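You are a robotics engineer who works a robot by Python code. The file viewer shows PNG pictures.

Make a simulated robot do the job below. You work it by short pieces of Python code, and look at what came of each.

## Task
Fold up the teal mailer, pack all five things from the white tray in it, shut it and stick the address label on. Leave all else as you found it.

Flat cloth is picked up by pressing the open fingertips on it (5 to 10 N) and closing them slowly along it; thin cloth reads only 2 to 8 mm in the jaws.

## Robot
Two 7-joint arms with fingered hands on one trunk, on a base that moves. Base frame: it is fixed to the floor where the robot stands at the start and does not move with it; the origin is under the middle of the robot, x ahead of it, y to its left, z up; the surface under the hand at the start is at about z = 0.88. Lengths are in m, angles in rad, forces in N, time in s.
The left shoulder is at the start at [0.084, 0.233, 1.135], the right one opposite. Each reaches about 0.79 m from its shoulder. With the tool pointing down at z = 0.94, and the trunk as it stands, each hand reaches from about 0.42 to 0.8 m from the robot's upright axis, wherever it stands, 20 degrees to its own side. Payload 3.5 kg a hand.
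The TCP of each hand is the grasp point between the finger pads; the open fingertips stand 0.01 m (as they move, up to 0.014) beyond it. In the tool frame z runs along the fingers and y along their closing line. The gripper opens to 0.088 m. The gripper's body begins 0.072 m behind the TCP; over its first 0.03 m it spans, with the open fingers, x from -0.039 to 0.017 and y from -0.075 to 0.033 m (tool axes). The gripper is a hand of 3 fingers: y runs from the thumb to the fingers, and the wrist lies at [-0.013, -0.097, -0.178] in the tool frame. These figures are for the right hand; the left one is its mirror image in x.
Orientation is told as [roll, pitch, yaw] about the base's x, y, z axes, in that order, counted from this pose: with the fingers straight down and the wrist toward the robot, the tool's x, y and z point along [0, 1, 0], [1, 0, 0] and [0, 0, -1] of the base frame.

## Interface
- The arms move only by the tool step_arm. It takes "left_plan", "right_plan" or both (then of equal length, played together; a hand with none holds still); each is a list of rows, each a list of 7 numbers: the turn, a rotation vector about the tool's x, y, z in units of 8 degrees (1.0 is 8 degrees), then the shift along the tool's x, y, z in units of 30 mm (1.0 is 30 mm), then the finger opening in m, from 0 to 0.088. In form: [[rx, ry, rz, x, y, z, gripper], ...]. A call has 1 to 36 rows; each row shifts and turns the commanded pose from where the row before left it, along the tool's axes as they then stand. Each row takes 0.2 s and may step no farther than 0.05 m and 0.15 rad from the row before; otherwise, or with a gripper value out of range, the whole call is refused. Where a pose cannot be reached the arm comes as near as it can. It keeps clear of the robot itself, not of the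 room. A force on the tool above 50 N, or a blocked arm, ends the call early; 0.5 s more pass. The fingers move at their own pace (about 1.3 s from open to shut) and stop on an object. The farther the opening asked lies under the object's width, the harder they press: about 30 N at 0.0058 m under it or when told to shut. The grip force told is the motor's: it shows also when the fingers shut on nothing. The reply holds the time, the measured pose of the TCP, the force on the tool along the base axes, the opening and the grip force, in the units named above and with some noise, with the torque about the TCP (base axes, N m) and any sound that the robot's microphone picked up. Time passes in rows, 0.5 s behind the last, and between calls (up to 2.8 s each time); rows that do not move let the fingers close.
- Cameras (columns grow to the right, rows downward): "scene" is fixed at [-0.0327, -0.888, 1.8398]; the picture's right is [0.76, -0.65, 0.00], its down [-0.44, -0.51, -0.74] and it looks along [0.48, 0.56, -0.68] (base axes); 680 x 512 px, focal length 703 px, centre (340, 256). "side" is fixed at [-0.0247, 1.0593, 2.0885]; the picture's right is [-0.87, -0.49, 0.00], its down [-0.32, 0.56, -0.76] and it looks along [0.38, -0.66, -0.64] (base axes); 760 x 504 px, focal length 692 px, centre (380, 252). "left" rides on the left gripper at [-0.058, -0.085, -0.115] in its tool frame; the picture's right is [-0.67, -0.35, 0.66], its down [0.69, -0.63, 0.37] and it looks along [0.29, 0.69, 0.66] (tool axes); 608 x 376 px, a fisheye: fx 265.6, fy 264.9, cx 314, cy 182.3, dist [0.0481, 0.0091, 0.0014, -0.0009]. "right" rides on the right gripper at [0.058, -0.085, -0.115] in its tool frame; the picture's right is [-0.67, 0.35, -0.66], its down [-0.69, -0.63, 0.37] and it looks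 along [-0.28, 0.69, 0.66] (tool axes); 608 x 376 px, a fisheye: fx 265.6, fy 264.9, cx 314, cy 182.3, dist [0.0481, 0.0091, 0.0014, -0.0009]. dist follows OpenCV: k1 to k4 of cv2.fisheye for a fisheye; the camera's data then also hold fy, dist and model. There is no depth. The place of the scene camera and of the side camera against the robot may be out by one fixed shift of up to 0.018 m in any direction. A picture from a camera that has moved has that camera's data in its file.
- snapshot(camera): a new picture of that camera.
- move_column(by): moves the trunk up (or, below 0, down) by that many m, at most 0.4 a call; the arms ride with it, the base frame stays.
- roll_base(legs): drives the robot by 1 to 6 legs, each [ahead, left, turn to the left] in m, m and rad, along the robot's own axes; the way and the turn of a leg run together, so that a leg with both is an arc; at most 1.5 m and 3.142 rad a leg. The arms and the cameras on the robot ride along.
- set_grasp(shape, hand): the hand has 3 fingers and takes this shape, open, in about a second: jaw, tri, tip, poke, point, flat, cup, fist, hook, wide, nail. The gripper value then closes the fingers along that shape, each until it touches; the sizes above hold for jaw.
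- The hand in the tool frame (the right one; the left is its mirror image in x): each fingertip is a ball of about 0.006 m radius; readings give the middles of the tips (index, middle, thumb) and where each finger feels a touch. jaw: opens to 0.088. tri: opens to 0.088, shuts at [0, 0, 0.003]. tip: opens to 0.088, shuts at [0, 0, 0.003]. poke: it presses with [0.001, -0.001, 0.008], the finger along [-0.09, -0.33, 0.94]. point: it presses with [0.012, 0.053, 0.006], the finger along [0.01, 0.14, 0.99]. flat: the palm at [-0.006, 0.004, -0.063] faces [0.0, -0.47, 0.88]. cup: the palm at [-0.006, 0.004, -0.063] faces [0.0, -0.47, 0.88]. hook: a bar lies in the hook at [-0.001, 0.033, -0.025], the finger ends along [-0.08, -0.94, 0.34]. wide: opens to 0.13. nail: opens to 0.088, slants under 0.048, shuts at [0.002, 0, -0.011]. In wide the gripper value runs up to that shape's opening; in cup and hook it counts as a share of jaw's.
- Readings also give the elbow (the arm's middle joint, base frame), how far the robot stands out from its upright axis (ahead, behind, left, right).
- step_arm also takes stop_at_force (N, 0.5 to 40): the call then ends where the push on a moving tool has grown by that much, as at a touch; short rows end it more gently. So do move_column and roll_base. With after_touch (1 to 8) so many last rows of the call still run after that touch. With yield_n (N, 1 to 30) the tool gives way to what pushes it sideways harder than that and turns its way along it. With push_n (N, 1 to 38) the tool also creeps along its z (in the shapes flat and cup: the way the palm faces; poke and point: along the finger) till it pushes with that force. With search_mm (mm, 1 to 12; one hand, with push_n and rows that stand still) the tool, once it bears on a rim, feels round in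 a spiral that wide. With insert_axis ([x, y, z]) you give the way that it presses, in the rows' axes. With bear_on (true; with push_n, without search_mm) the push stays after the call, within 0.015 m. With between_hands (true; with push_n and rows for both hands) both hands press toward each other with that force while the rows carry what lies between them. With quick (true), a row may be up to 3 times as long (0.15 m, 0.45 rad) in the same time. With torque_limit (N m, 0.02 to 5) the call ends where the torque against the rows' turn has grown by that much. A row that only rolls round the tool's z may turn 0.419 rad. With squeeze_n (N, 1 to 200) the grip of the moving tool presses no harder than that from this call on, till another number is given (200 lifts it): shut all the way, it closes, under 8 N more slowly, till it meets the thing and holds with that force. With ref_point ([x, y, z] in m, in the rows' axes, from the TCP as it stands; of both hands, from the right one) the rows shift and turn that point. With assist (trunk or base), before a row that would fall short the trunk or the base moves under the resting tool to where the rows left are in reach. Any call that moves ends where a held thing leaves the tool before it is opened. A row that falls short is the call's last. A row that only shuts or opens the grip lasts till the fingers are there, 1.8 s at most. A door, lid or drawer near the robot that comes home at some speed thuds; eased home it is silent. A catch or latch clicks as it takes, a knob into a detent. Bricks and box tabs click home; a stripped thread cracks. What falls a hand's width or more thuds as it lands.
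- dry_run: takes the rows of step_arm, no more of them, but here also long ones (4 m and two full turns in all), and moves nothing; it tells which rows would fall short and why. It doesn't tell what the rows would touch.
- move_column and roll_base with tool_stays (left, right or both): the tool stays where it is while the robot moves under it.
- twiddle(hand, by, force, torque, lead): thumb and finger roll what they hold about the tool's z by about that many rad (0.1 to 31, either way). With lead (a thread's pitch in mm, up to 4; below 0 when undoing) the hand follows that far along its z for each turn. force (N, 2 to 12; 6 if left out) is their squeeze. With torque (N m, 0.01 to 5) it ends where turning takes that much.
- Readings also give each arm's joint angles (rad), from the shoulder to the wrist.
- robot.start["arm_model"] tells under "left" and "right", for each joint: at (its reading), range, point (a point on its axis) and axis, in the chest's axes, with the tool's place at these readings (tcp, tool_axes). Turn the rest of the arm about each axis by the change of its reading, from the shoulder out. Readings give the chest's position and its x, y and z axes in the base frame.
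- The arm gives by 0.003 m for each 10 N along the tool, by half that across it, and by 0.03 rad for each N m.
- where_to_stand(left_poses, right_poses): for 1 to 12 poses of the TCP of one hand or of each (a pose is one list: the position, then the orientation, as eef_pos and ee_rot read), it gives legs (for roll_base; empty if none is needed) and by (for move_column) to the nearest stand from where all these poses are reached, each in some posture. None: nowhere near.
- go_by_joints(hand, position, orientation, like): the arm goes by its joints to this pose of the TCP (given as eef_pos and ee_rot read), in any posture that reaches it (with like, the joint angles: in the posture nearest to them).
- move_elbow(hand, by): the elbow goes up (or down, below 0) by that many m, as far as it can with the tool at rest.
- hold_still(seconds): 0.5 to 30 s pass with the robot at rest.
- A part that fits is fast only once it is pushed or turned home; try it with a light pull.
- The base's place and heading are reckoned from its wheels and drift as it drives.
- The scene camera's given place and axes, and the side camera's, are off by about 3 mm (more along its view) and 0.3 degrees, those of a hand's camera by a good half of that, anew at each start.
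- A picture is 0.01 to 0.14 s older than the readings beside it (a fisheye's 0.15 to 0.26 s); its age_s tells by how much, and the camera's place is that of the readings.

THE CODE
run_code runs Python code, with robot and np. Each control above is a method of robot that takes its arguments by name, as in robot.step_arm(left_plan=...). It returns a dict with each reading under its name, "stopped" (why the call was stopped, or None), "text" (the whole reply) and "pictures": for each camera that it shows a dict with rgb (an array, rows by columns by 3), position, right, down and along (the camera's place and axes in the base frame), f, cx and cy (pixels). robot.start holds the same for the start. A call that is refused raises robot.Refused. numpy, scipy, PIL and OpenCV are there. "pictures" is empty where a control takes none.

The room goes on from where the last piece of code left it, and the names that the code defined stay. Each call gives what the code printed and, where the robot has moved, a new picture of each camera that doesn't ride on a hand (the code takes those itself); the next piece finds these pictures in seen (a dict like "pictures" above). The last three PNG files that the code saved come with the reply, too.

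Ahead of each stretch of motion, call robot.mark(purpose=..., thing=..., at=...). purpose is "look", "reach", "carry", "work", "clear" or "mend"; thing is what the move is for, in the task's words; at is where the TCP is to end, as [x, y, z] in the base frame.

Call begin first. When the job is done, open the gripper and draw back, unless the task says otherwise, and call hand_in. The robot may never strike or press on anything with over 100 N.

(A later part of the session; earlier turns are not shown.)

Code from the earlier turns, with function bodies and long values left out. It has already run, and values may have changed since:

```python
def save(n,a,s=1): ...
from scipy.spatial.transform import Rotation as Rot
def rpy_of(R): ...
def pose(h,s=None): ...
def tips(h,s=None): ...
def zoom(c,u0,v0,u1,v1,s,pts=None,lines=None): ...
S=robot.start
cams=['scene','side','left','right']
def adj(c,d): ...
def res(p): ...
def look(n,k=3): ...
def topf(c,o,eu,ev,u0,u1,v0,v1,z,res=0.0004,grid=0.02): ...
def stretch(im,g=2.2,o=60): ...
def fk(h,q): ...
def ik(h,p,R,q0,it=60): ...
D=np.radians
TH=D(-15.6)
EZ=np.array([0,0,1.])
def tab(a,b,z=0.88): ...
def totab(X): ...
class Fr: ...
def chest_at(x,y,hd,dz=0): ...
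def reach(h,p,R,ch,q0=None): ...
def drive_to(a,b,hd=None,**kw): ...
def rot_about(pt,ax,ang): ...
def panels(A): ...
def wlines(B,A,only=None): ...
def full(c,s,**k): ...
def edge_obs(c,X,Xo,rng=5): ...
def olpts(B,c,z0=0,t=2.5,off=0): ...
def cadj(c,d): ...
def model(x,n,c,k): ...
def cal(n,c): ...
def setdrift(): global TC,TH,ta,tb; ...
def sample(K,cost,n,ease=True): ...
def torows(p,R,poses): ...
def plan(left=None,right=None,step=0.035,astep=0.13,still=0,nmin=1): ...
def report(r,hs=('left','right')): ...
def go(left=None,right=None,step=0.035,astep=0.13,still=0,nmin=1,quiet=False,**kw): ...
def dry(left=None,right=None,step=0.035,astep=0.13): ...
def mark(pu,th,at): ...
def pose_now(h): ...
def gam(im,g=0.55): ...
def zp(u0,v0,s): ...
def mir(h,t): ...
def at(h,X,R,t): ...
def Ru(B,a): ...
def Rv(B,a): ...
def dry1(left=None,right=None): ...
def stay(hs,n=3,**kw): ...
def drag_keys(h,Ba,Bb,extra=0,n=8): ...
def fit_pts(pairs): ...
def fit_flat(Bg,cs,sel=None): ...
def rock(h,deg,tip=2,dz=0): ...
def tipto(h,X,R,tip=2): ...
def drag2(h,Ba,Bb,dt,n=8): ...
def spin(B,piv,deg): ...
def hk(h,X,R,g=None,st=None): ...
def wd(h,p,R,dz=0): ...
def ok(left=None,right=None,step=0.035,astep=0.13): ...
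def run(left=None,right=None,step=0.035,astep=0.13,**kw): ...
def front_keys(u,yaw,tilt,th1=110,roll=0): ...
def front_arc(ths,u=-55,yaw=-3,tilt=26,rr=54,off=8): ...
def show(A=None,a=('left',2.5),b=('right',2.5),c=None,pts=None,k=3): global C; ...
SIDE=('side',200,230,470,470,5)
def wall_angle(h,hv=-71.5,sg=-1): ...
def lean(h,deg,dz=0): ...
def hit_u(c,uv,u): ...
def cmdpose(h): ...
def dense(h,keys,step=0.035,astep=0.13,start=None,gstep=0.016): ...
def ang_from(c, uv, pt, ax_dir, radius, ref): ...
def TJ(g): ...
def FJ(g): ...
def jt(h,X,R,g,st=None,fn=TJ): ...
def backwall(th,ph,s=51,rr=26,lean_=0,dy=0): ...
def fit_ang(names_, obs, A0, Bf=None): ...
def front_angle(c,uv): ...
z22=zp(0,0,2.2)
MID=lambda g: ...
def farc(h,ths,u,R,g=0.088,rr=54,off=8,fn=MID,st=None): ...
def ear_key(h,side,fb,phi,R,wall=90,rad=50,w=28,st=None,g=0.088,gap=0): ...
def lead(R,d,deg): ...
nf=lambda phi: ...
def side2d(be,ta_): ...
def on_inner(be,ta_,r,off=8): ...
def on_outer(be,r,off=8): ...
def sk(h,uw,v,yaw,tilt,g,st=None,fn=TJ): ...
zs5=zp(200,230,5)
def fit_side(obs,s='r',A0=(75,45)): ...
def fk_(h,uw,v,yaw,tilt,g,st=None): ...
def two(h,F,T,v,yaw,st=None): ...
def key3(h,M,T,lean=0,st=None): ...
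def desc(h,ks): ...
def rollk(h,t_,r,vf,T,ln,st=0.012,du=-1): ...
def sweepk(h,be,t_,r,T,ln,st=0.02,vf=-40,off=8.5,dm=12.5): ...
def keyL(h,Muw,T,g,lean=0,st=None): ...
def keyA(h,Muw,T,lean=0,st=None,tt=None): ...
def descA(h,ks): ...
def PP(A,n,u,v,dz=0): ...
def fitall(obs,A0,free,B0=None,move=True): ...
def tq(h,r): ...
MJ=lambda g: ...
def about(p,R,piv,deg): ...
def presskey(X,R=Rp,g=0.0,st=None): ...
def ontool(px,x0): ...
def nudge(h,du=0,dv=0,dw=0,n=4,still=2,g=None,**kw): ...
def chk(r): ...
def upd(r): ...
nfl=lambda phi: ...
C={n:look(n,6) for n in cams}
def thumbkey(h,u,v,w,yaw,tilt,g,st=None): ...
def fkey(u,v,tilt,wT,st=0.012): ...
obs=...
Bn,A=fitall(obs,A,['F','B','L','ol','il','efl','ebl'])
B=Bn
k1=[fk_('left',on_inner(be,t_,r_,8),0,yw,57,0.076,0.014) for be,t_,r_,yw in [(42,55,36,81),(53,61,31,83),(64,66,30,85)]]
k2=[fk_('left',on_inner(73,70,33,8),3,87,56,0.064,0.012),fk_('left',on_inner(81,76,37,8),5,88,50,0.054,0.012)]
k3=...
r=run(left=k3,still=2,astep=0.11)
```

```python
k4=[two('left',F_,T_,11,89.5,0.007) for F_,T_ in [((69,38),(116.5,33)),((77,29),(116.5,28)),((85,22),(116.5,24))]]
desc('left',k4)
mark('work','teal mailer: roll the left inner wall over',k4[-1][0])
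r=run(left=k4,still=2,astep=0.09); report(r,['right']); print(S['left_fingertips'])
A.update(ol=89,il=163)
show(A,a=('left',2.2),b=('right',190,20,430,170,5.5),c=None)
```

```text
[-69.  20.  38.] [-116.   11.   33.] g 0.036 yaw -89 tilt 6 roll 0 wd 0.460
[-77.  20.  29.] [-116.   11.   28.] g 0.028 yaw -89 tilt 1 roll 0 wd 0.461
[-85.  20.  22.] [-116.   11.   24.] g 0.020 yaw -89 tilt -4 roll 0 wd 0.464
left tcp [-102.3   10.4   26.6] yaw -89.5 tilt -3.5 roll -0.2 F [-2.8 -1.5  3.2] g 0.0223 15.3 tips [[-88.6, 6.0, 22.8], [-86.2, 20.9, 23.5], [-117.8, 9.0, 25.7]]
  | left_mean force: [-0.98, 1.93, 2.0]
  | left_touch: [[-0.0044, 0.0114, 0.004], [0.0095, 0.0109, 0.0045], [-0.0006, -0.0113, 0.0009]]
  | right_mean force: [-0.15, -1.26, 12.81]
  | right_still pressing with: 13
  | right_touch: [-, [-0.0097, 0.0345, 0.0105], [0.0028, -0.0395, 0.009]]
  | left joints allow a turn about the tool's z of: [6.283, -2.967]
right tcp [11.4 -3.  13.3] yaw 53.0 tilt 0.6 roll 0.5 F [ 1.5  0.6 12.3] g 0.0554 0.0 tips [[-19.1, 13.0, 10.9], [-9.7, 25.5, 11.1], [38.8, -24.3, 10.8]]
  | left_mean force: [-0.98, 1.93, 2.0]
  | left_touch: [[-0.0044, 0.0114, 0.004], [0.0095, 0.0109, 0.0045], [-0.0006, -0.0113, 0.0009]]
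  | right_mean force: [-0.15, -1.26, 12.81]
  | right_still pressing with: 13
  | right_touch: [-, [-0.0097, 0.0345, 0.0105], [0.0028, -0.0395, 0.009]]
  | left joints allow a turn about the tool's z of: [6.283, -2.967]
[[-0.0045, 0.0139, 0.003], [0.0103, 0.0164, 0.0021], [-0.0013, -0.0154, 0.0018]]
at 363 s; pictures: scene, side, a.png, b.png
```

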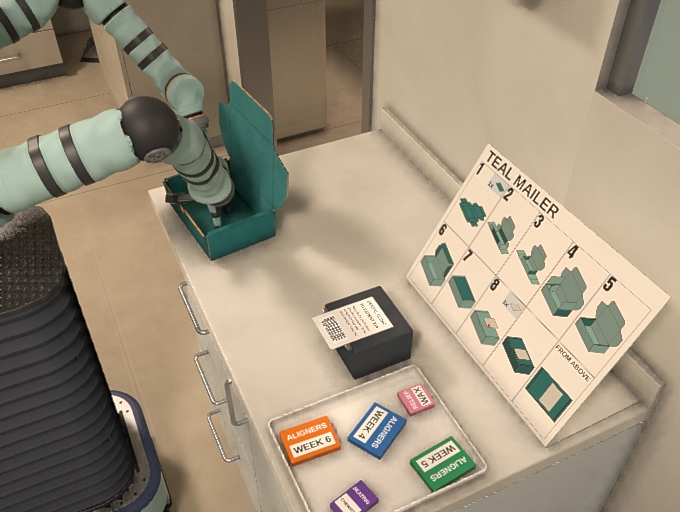

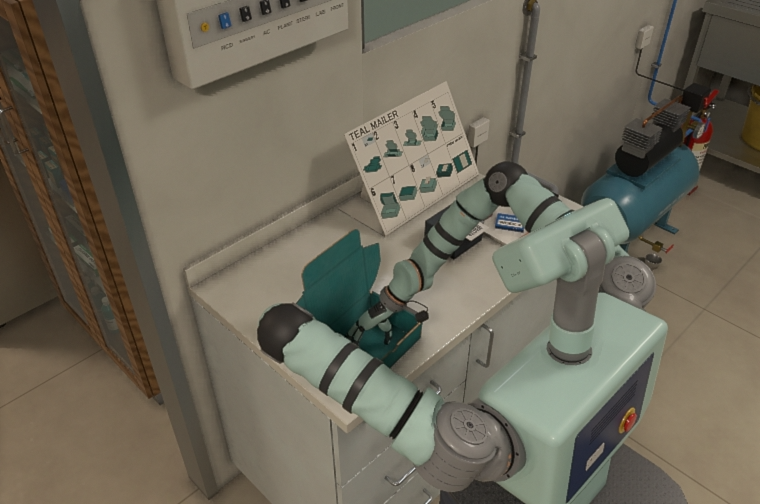

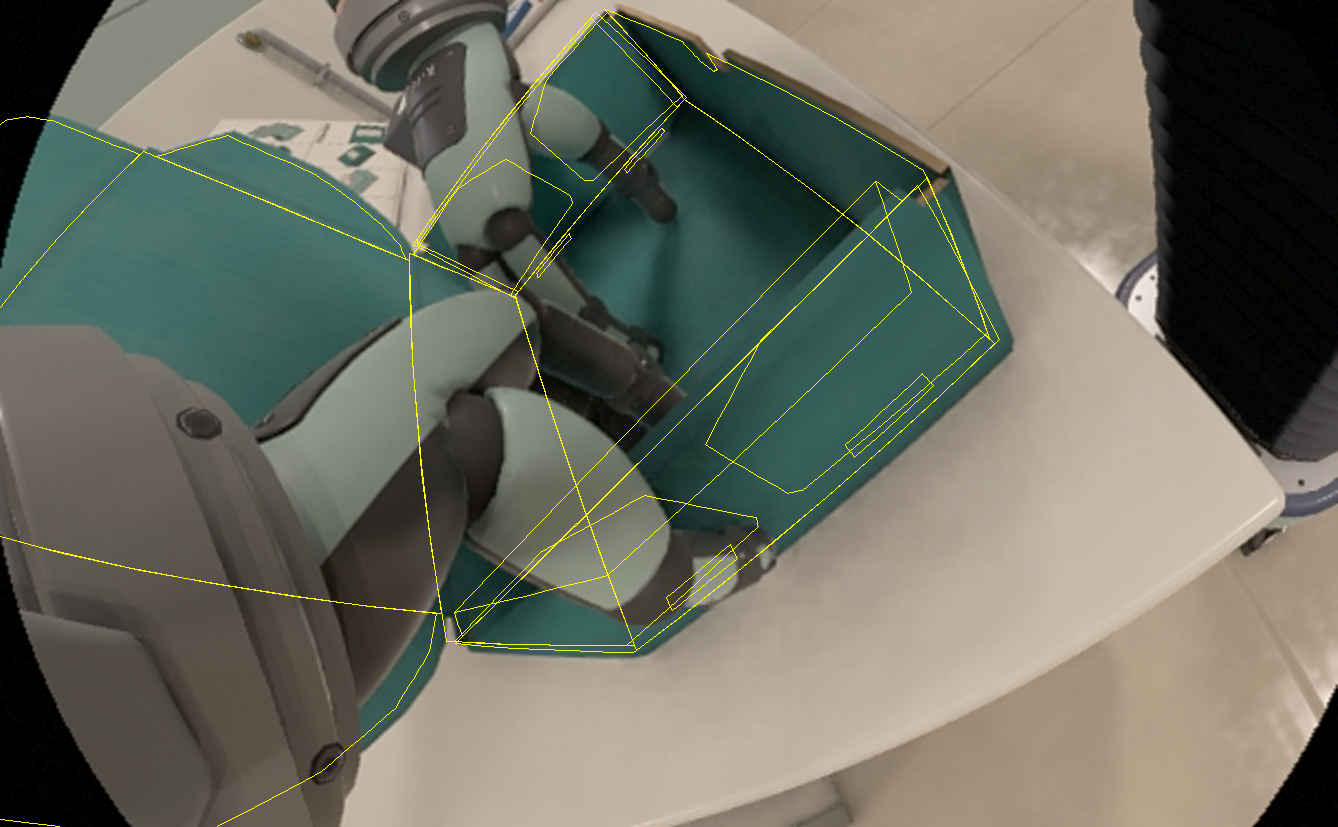

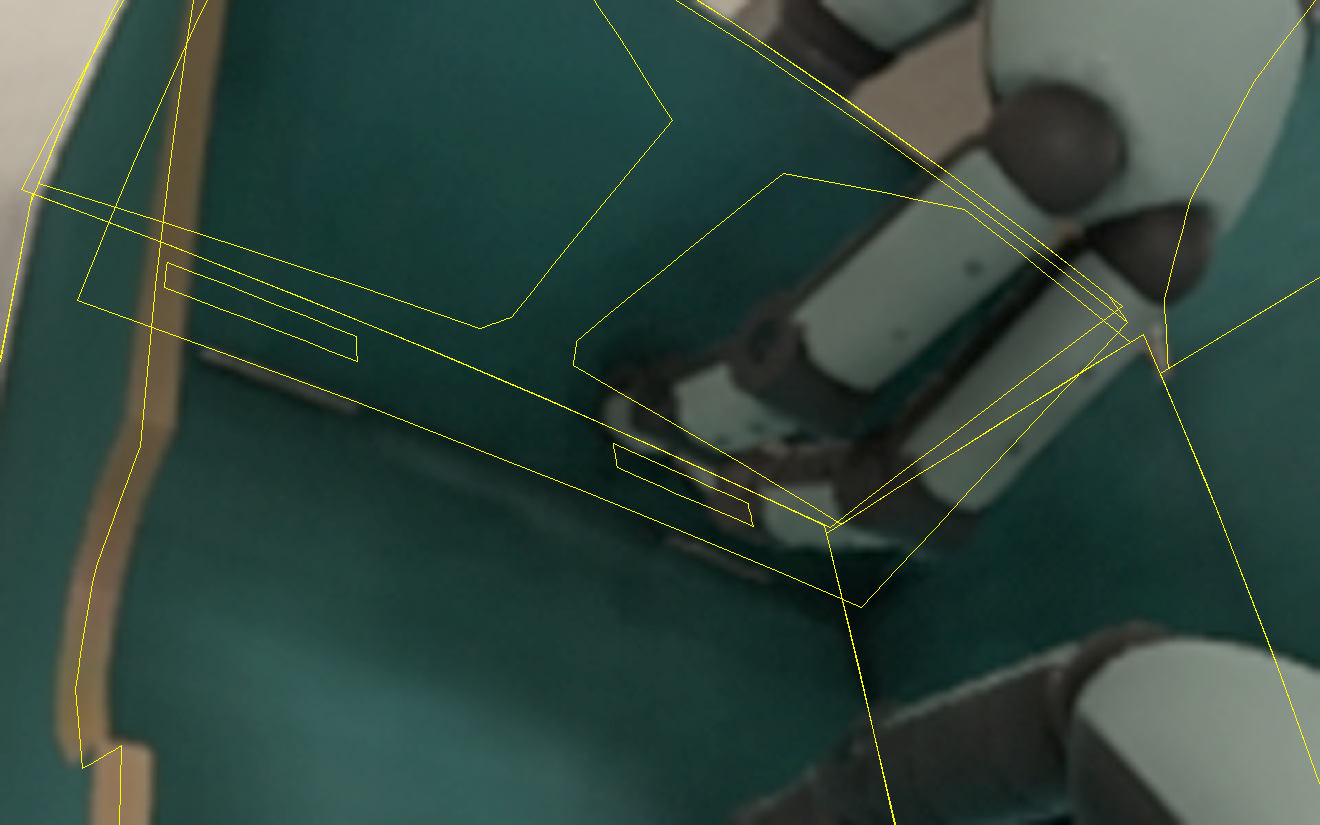

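```python
k5=[(B.p(-104.5,11,26.5),B.R(-89.5,3),0.008,0.004),(B.p(-106.5,11,27.5),B.R(-89.5,11),0.0,0.004)]
mark('work','teal mailer: press the left inner wall out against the ears',k5[-1][0])
r=run(left=k5,still=3,astep=0.07,squeeze_n=200); report(r,['right']); print(S['left_fingertips'])
A.update(ol=89,il=180)
C={n:look(n,6) for n in cams}
save('a.png',gam(full(C['left'],2.2,lines=wlines(B,A)),0.7)); save('b.png',gam(zoom(C['right'],190,20,430,170,5.5),0.55))
```

```text
left tcp [-106.8   11.7   26.8] yaw -89.8 tilt 10.9 roll 0.1 F [-4.8 -0.2  1.2] g 0.0108 29.5 tips [[-98.3, 7.4, 26.4], [-98.7, 20.2, 26.8], [-114.8, 11.5, 26.0]]
  | left_mean force: [1.02, 5.04, 1.31]
  | left_touch: [[-0.0052, 0.0052, 0.001], [0.01, 0.0051, 0.0003], [-0.0005, -0.0053, 0.001]]
  | right_mean force: [-0.47, -2.49, 13.82]
  | right_still pressing with: 13
  | right_touch: [-, [-0.0085, 0.0344, 0.0102], [0.0032, -0.0393, 0.0103]]
  | left joints allow a turn about the tool's z of: [4.712, -3.142]
right tcp [11.6 -2.8 13.6] yaw 52.8 tilt 0.5 roll 0.6 F [ 3.8 -0.1 14.8] g 0.0587 0.0 tips [[-18.9, 13.3, 11.1], [-9.8, 24.5, 10.7], [39.5, -23.4, 10.9]]
  | left_mean force: [1.02, 5.04, 1.31]
  | left_touch: [[-0.0052, 0.0052, 0.001], [0.01, 0.0051, 0.0003], [-0.0005, -0.0053, 0.001]]
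  | right_mean force: [-0.47, -2.49, 13.82]
  | right_still pressing with: 13
  | right_touch: [-, [-0.0085, 0.0344, 0.0102], [0.0032, -0.0393, 0.0103]]
  | left joints allow a turn about the tool's z of: [4.712, -3.142]
[[-0.0044, 0.0082, 0.002], [0.0084, 0.008, 0.0016], [-0.0002, -0.008, -0.0007]]
at 365 s; pictures: scene, side, a.png, b.png
```

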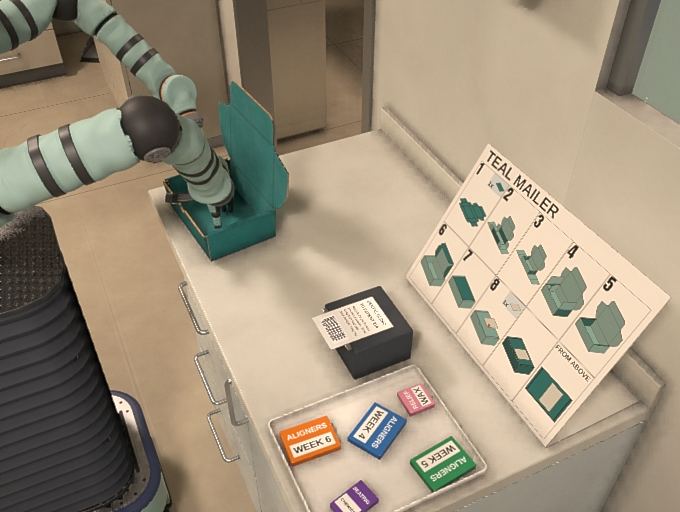

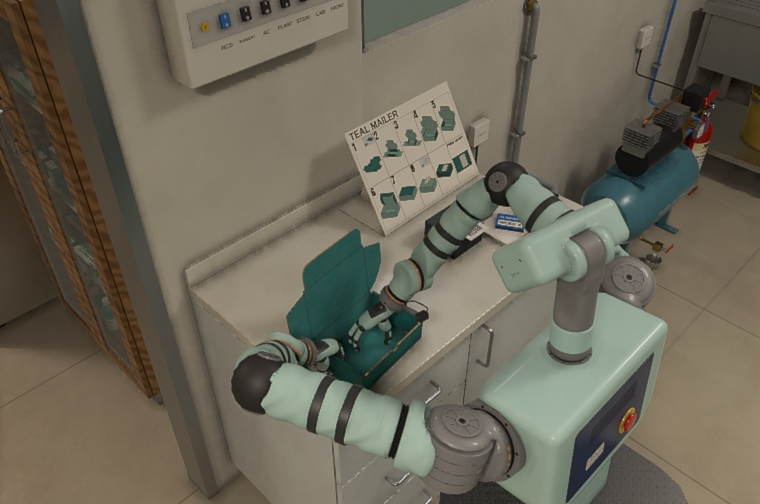

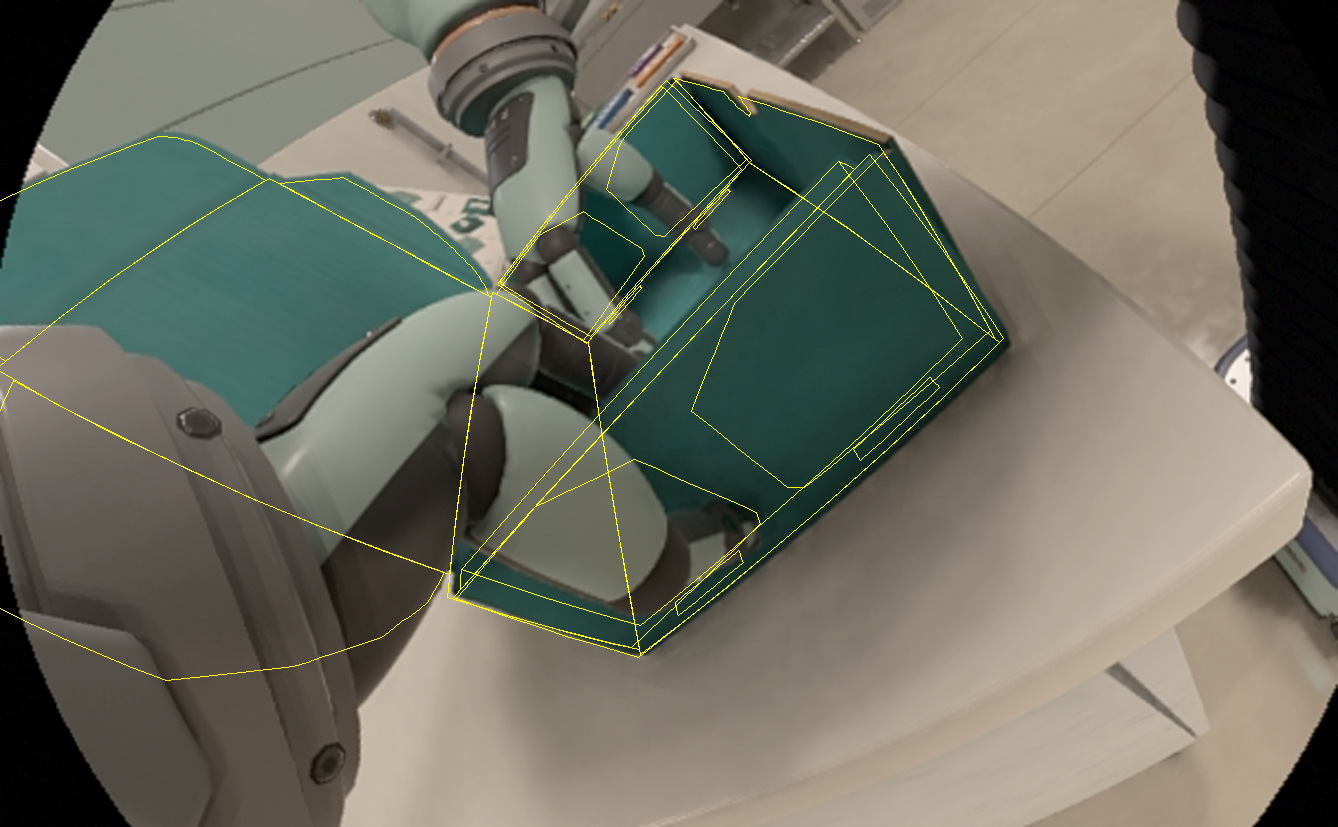

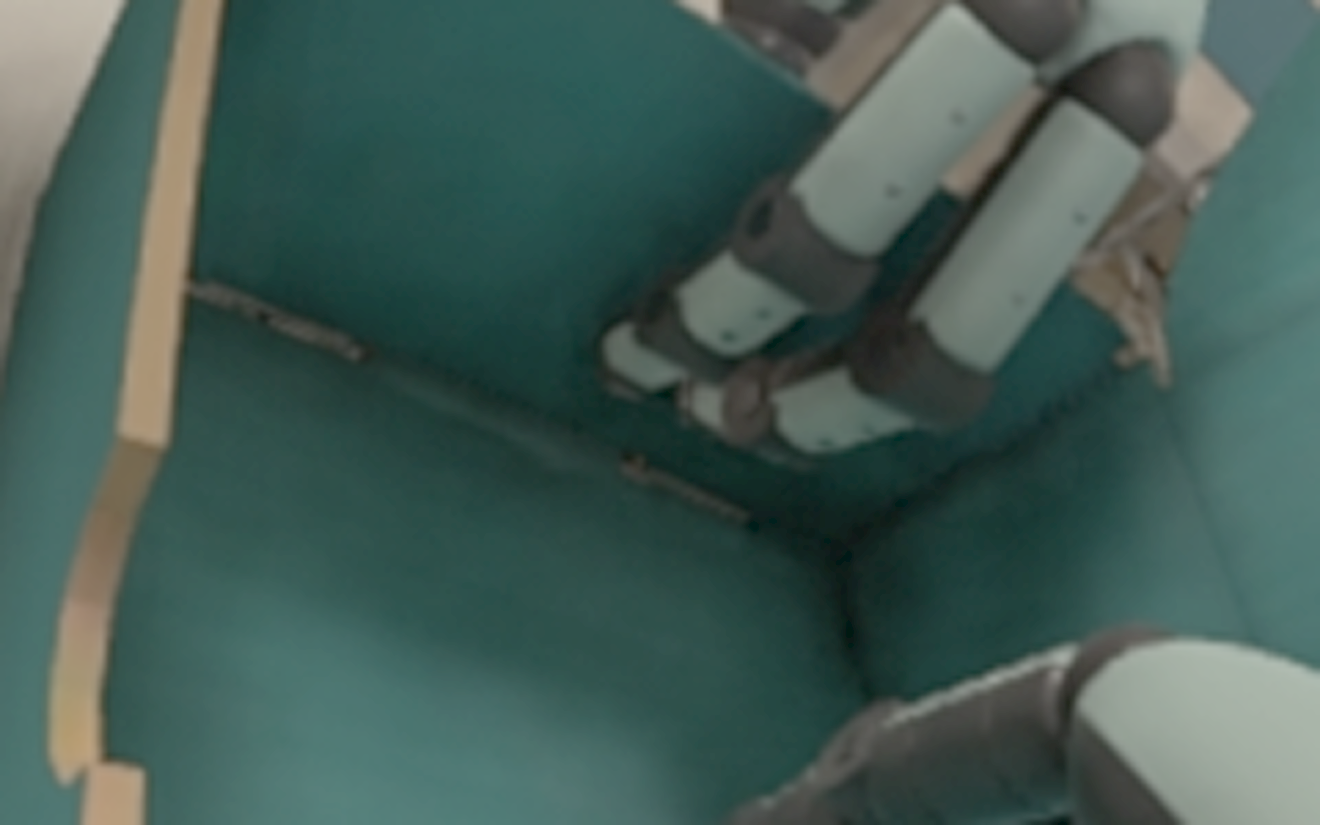

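```python
save('a.png',gam(zoom(C['left'],365,45,425,90,20),0.6)); save('b.png',gam(zoom(C['right'],215,55,335,130,11),0.5))
cTr=np.array([0.004,-0.016,-0.024]); Rq=Rot.from_rotvec(B.u*D(-11)).as_matrix()@B.R(92,51,0)
def presskeyR(X,R=Rq,g=0.0,st=None):
    k=(X-R@cTr,R,g); return k if st is None else k+(st,)
kb=presskeyR(B.p(-94,-50,70))
for nm,q in [('tcp',[0,0,0]),('wrist',[-0.013,-0.097,-0.178]),('cam',[0.058,-0.085,-0.115]),('midtip',[-0.01,0,0.002]),('midpip',[-0.014,0.025,-0.03])]:
    print(nm,B.inv(kb[0]+Rq@np.array(q)).round(0))
pr,Rr_=pose('right')
kr=[(pr+0.010*EZ,Rr_,0.06,0.015),(B.p(5,-12,55),B.R(66,12),0.035),(B.p(-30,-32,88),B.R(84,38,5),0.004),presskeyR(B.p(-80,-50,92),st=0.02),presskeyR(B.p(-94,-50,82),st=0.012)]
print(ok(right=kr+[kb]),wd('right',*kb[:2]))
```

```text
tcp [-123.  -48.   67.]
wrist [ 76. -21.  99.]
cam [ 22. -98.  83.]
midtip [-125.  -38.   64.]
midpip [-116.  -26.  102.]
True 0.5078617885901893
at 365 s; pictures: scene, side, a.png, b.png
```

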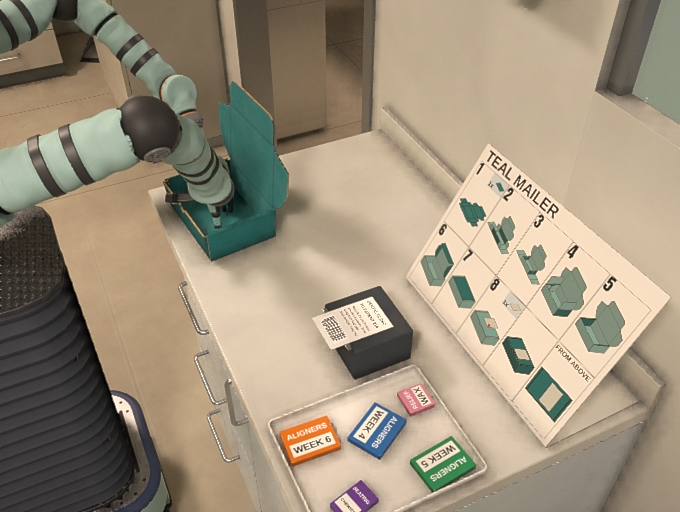

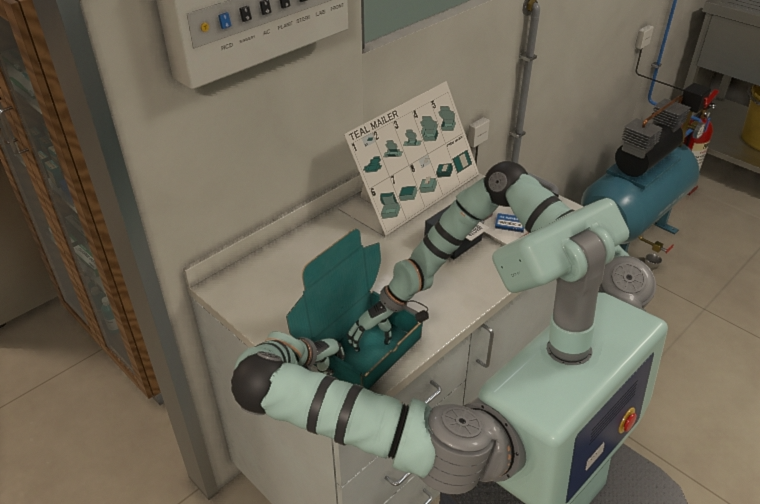

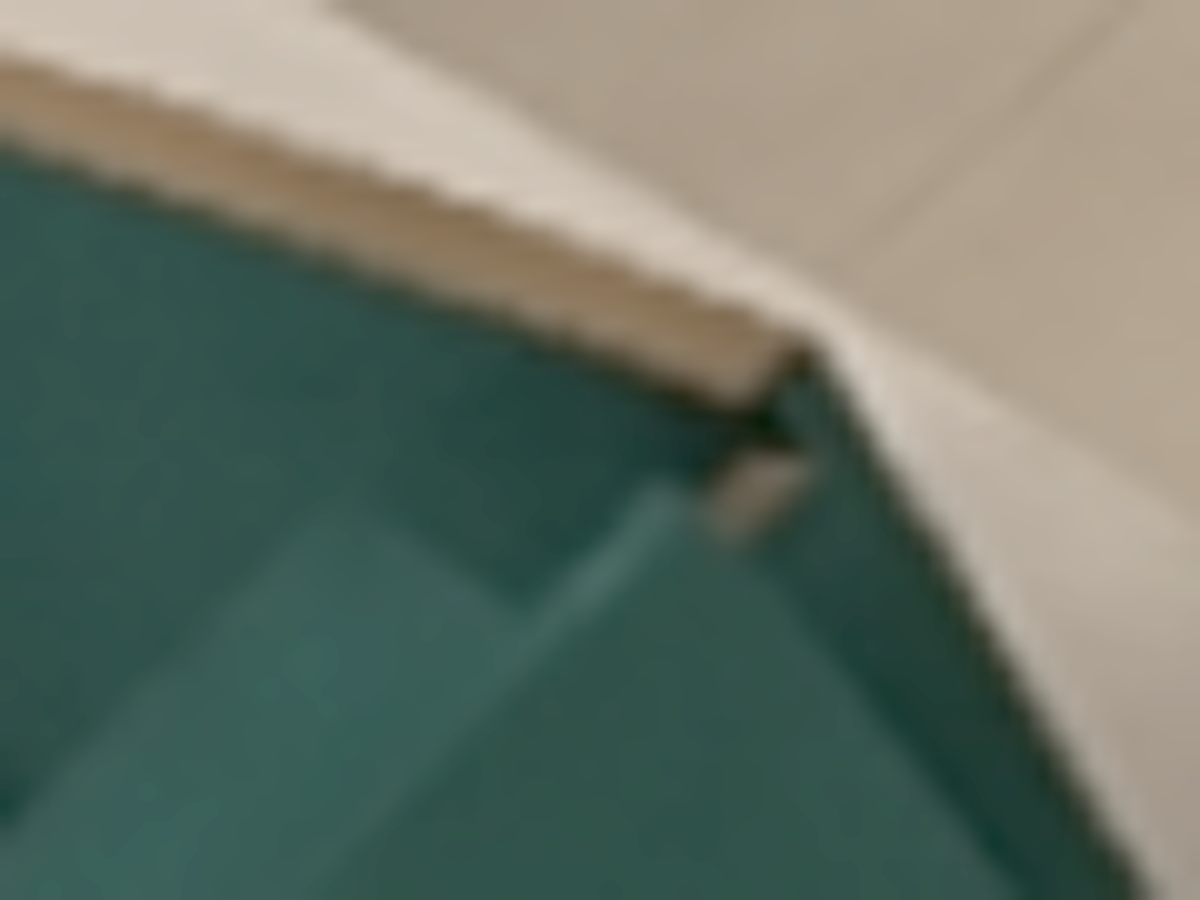

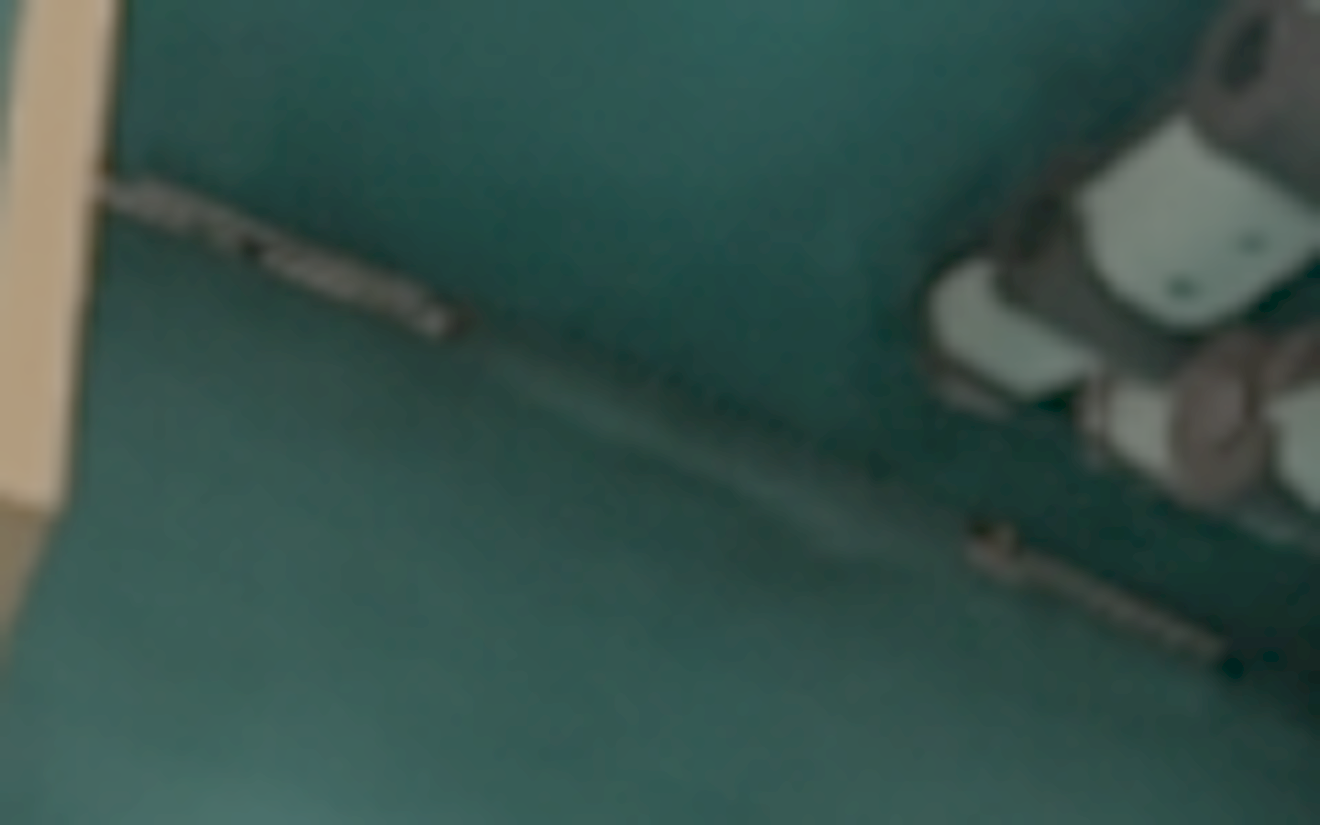

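```python
pr,Rr_=pose('right')
kr=[(pr+0.010*EZ,Rr_,0.063,0.015),(B.p(8,-10,48),B.R(64,10),0.03),(B.p(-30,-30,84),B.R(82,36,5),0.0),presskeyR(B.p(-78,-50,94),st=0.02),presskeyR(B.p(-95,-50,86),st=0.012)]
mark('reach','teal mailer: top of the left side wall',kr[-1][0])
r=run(right=kr,still=3)
if r['stopped']: r=run(right=kr[1:],still=3)
report(r,['left']); print(S['right_fingertips'])
show(A,a=('left',2.2),b=('right',2.2),c=None)
```

```text
right tcp [-124.1  -46.3   80.5] yaw 78.8 tilt 50.2 roll 17.2 F [ 0.1 -1.6 -0.1] g 0.0 30.0 tips [[-123.9, -51.7, 78.4], [-125.6, -37.8, 77.8], [-126.3, -44.5, 82.6]]
  | left_mean force: [-0.14, -0.06, 0.15]
  | left_touch: [[-0.0062, 0.005, 0.0024], [0.0038, 0.0059, 0.0], [-0.0028, -0.0042, 0.0006]]
  | right_mean force: [-0.01, 0.16, -0.1]
  | right joints allow a turn about the tool's z of: [3.491, -6.283]
left tcp [-105.6   12.3   26.8] yaw -89.8 tilt 10.9 roll 0.1 F [-0.1  0.5 -0.4] g 0.0113 29.6 tips [[-97.1, 6.5, 26.6], [-96.6, 17.4, 28.3], [-114.3, 9.5, 25.1]]
  | left_mean force: [-0.14, -0.06, 0.15]
  | left_touch: [[-0.0062, 0.005, 0.0024], [0.0038, 0.0059, 0.0], [-0.0028, -0.0042, 0.0006]]
  | right_mean force: [-0.01, 0.16, -0.1]
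  | right joints allow a turn about the tool's z of: [3.491, -6.283]
[[0.0049, -0.0024, 0.0019], [-0.0089, -0.0001, 0.0016], [-0.0014, 0.0032, 0.0002]]
at 371 s; pictures: scene, side, a.png, b.png
```

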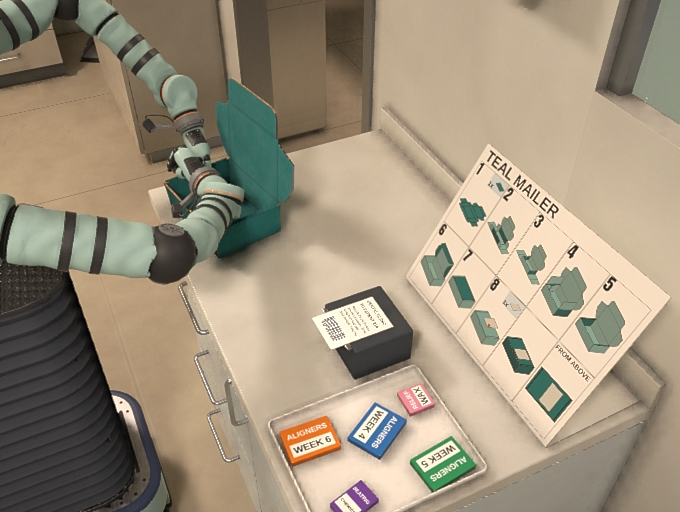

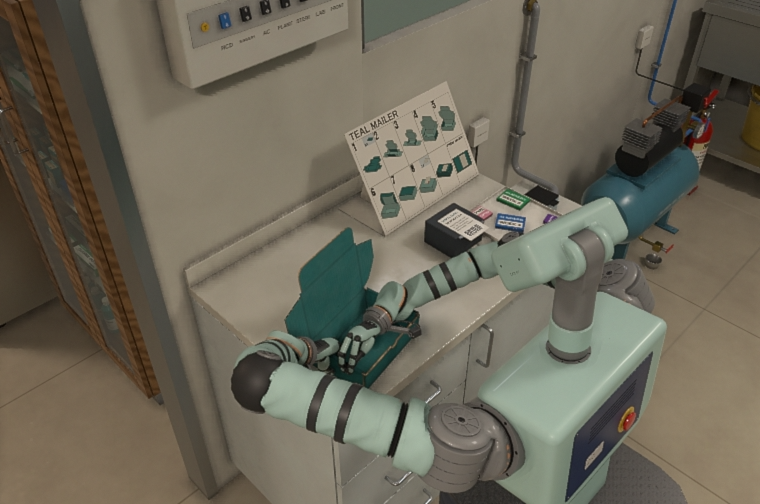

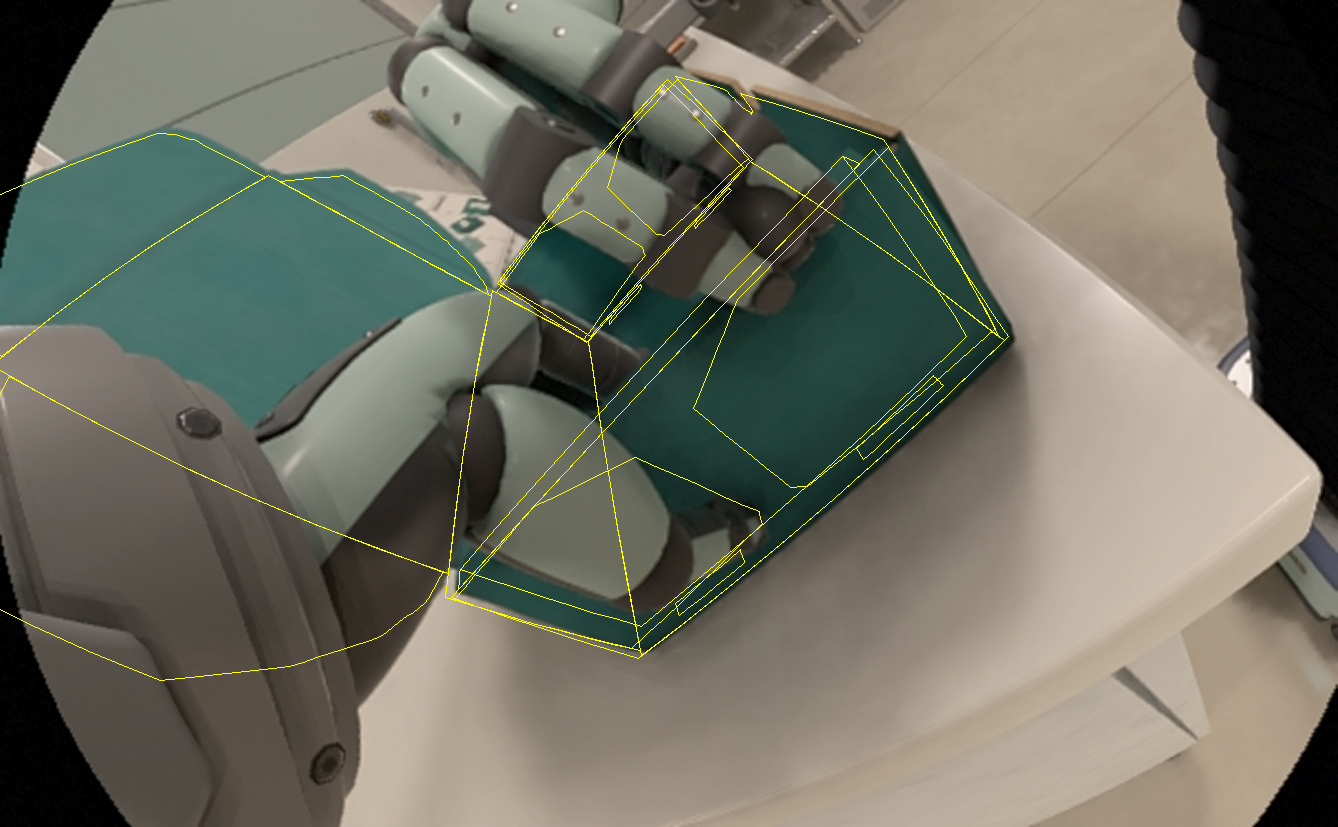

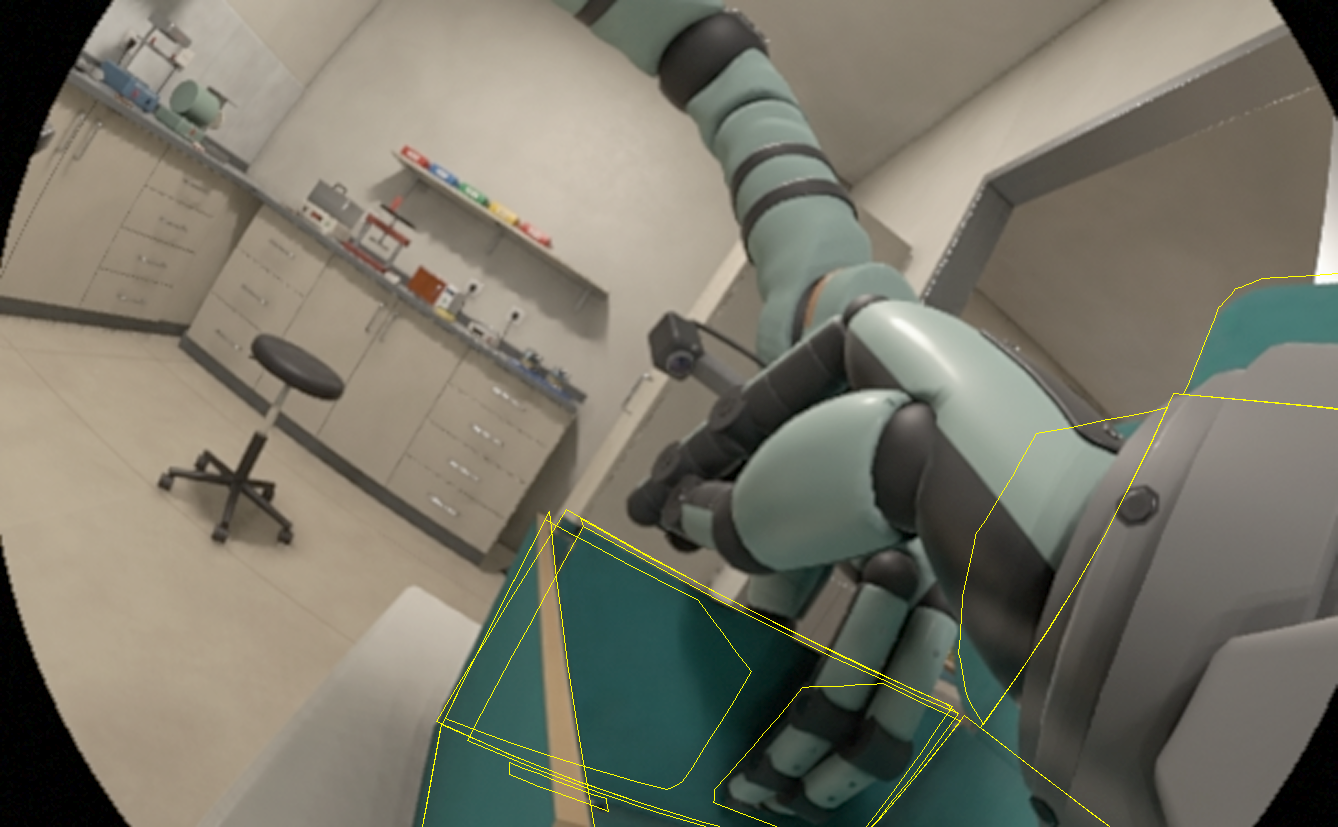

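```python
pr,_=pose('right'); mark('work','teal mailer: press the left wall top down',pr-0.016*EZ)
r=nudge('right',2,-1,-21,n=6); print(S['right_fingertips'])
C={n:look(n,6) for n in ['left','right']}
save('a.png',gam(zoom(C['left'],300,30,460,150,8),0.6)); save('b.png',gam(zoom(C['right'],220,170,380,290,8),0.6))
```

```text
left tcp [-106.3   11.3   26.8] yaw -89.8 tilt 11.0 roll 0.1 F [ 3.1  0.7 -0.1] g 0.0113 30.7 tips [[-97.7, 6.0, 26.3], [-98.3, 18.3, 29.2], [-114.0, 9.0, 24.8]]
right tcp [-123.4  -49.    66.5] yaw 79.5 tilt 50.0 roll 16.4 F [ 1.  -3.2 12.3] g 0.0 29.7 tips [[-126.3, -52.2, 66.4], [-127.6, -39.4, 63.4], [-127.2, -46.2, 71.5]]
  | left_mean force: [0.42, -4.25, 0.03]
  | left_touch: [[-0.0051, 0.0064, 0.0018], [0.0068, 0.0043, -0.0008], [-0.001, -0.0043, 0.0012]]
  | right_mean force: [-0.16, -2.05, 13.05]
  | right_touch: [-, -, [-0.0014, -0.0146, -0.0223]]
  | right joints allow a turn about the tool's z of: [3.491, -6.283]
  | the right wrist leant on something, up to 22 N
(array([4.1, 1.1, 0. ]), array([ 0.01,  0.1 , -0.03])) (array([ 2. ,  0.2, 13. ]), array([ 0.02, -0.31, -0.08]))
[[0.003, 0.0014, 0.0028], [-0.0102, 0.0015, 0.0038], [-0.002, 0.0066, -0.0005]]
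at 375 s; pictures: scene, side, a.png, b.png
```

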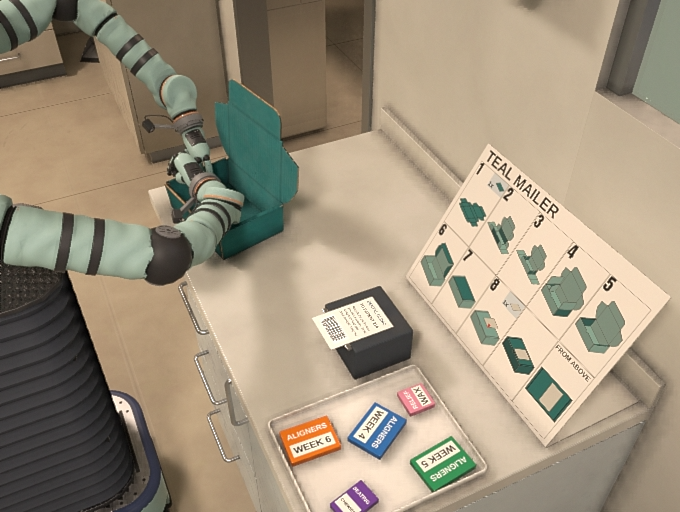

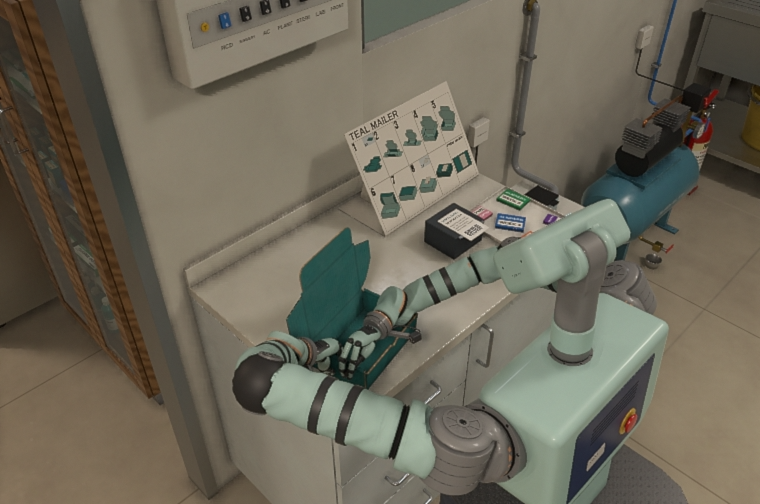

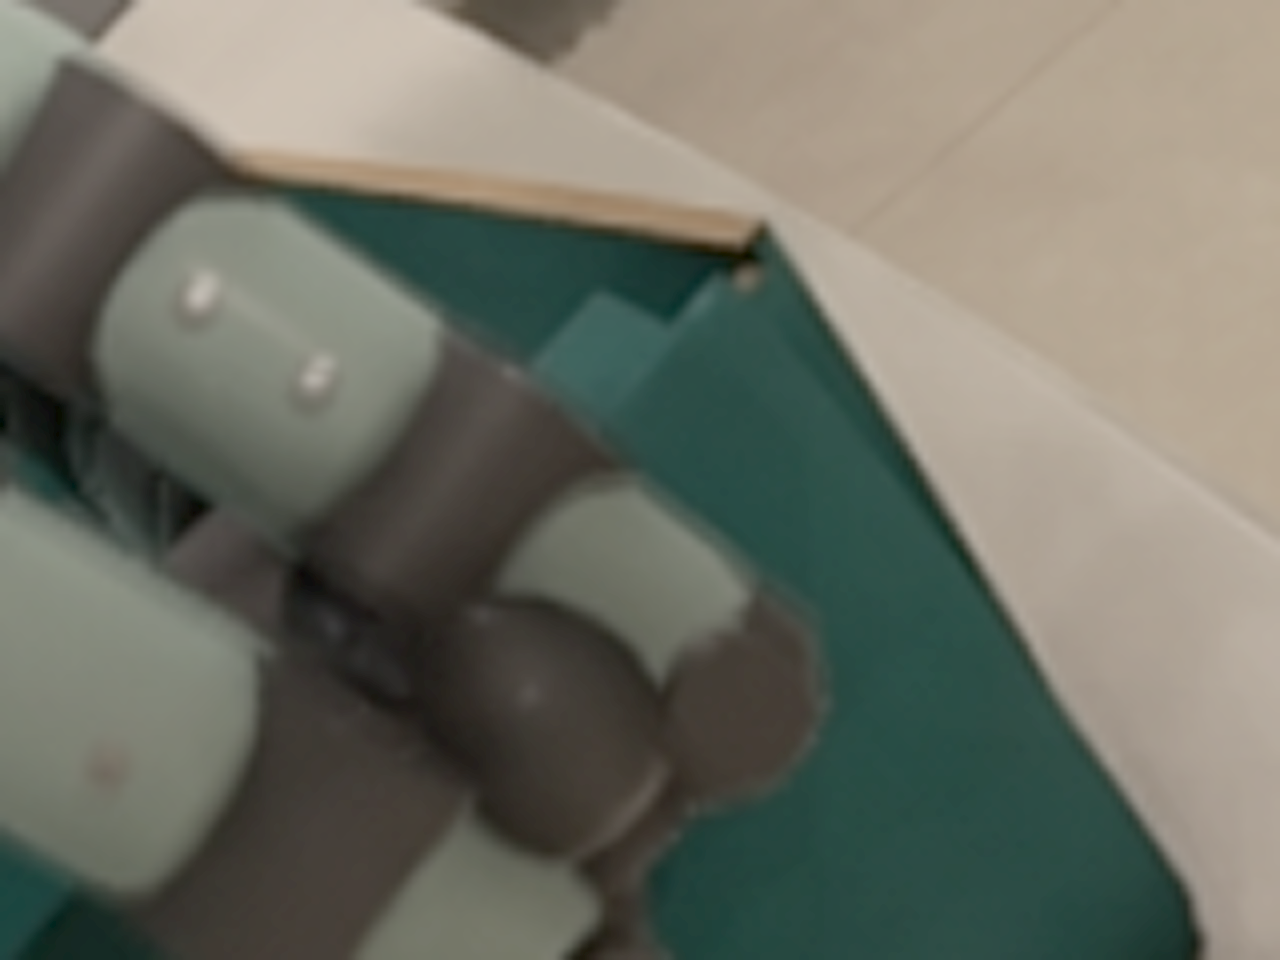

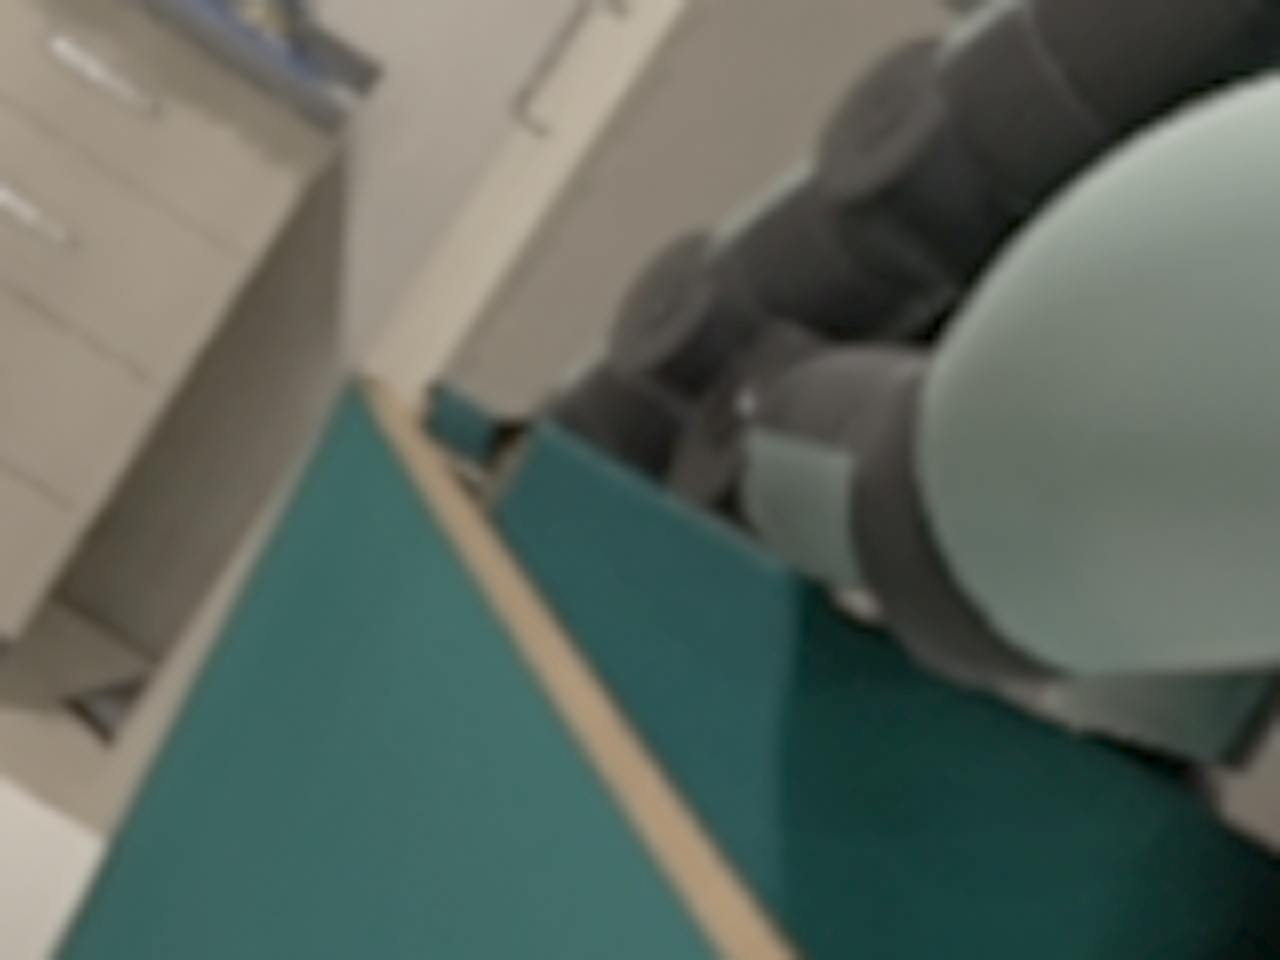

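```python
C={n:look(n,5) for n in cams}
save('a.png',gam(zoom(C['side'],260,210,470,400,6.5,lines=wlines(B,A)),0.7)); save('b.png',gam(zoom(C['scene'],140,70,320,280,6,lines=wlines(B,A)),0.7)); save('c.png',gam(full(C['left'],2.2,lines=wlines(B,A)),0.7))
```

```text
at 380 s; pictures: a.png, b.png, c.png
```

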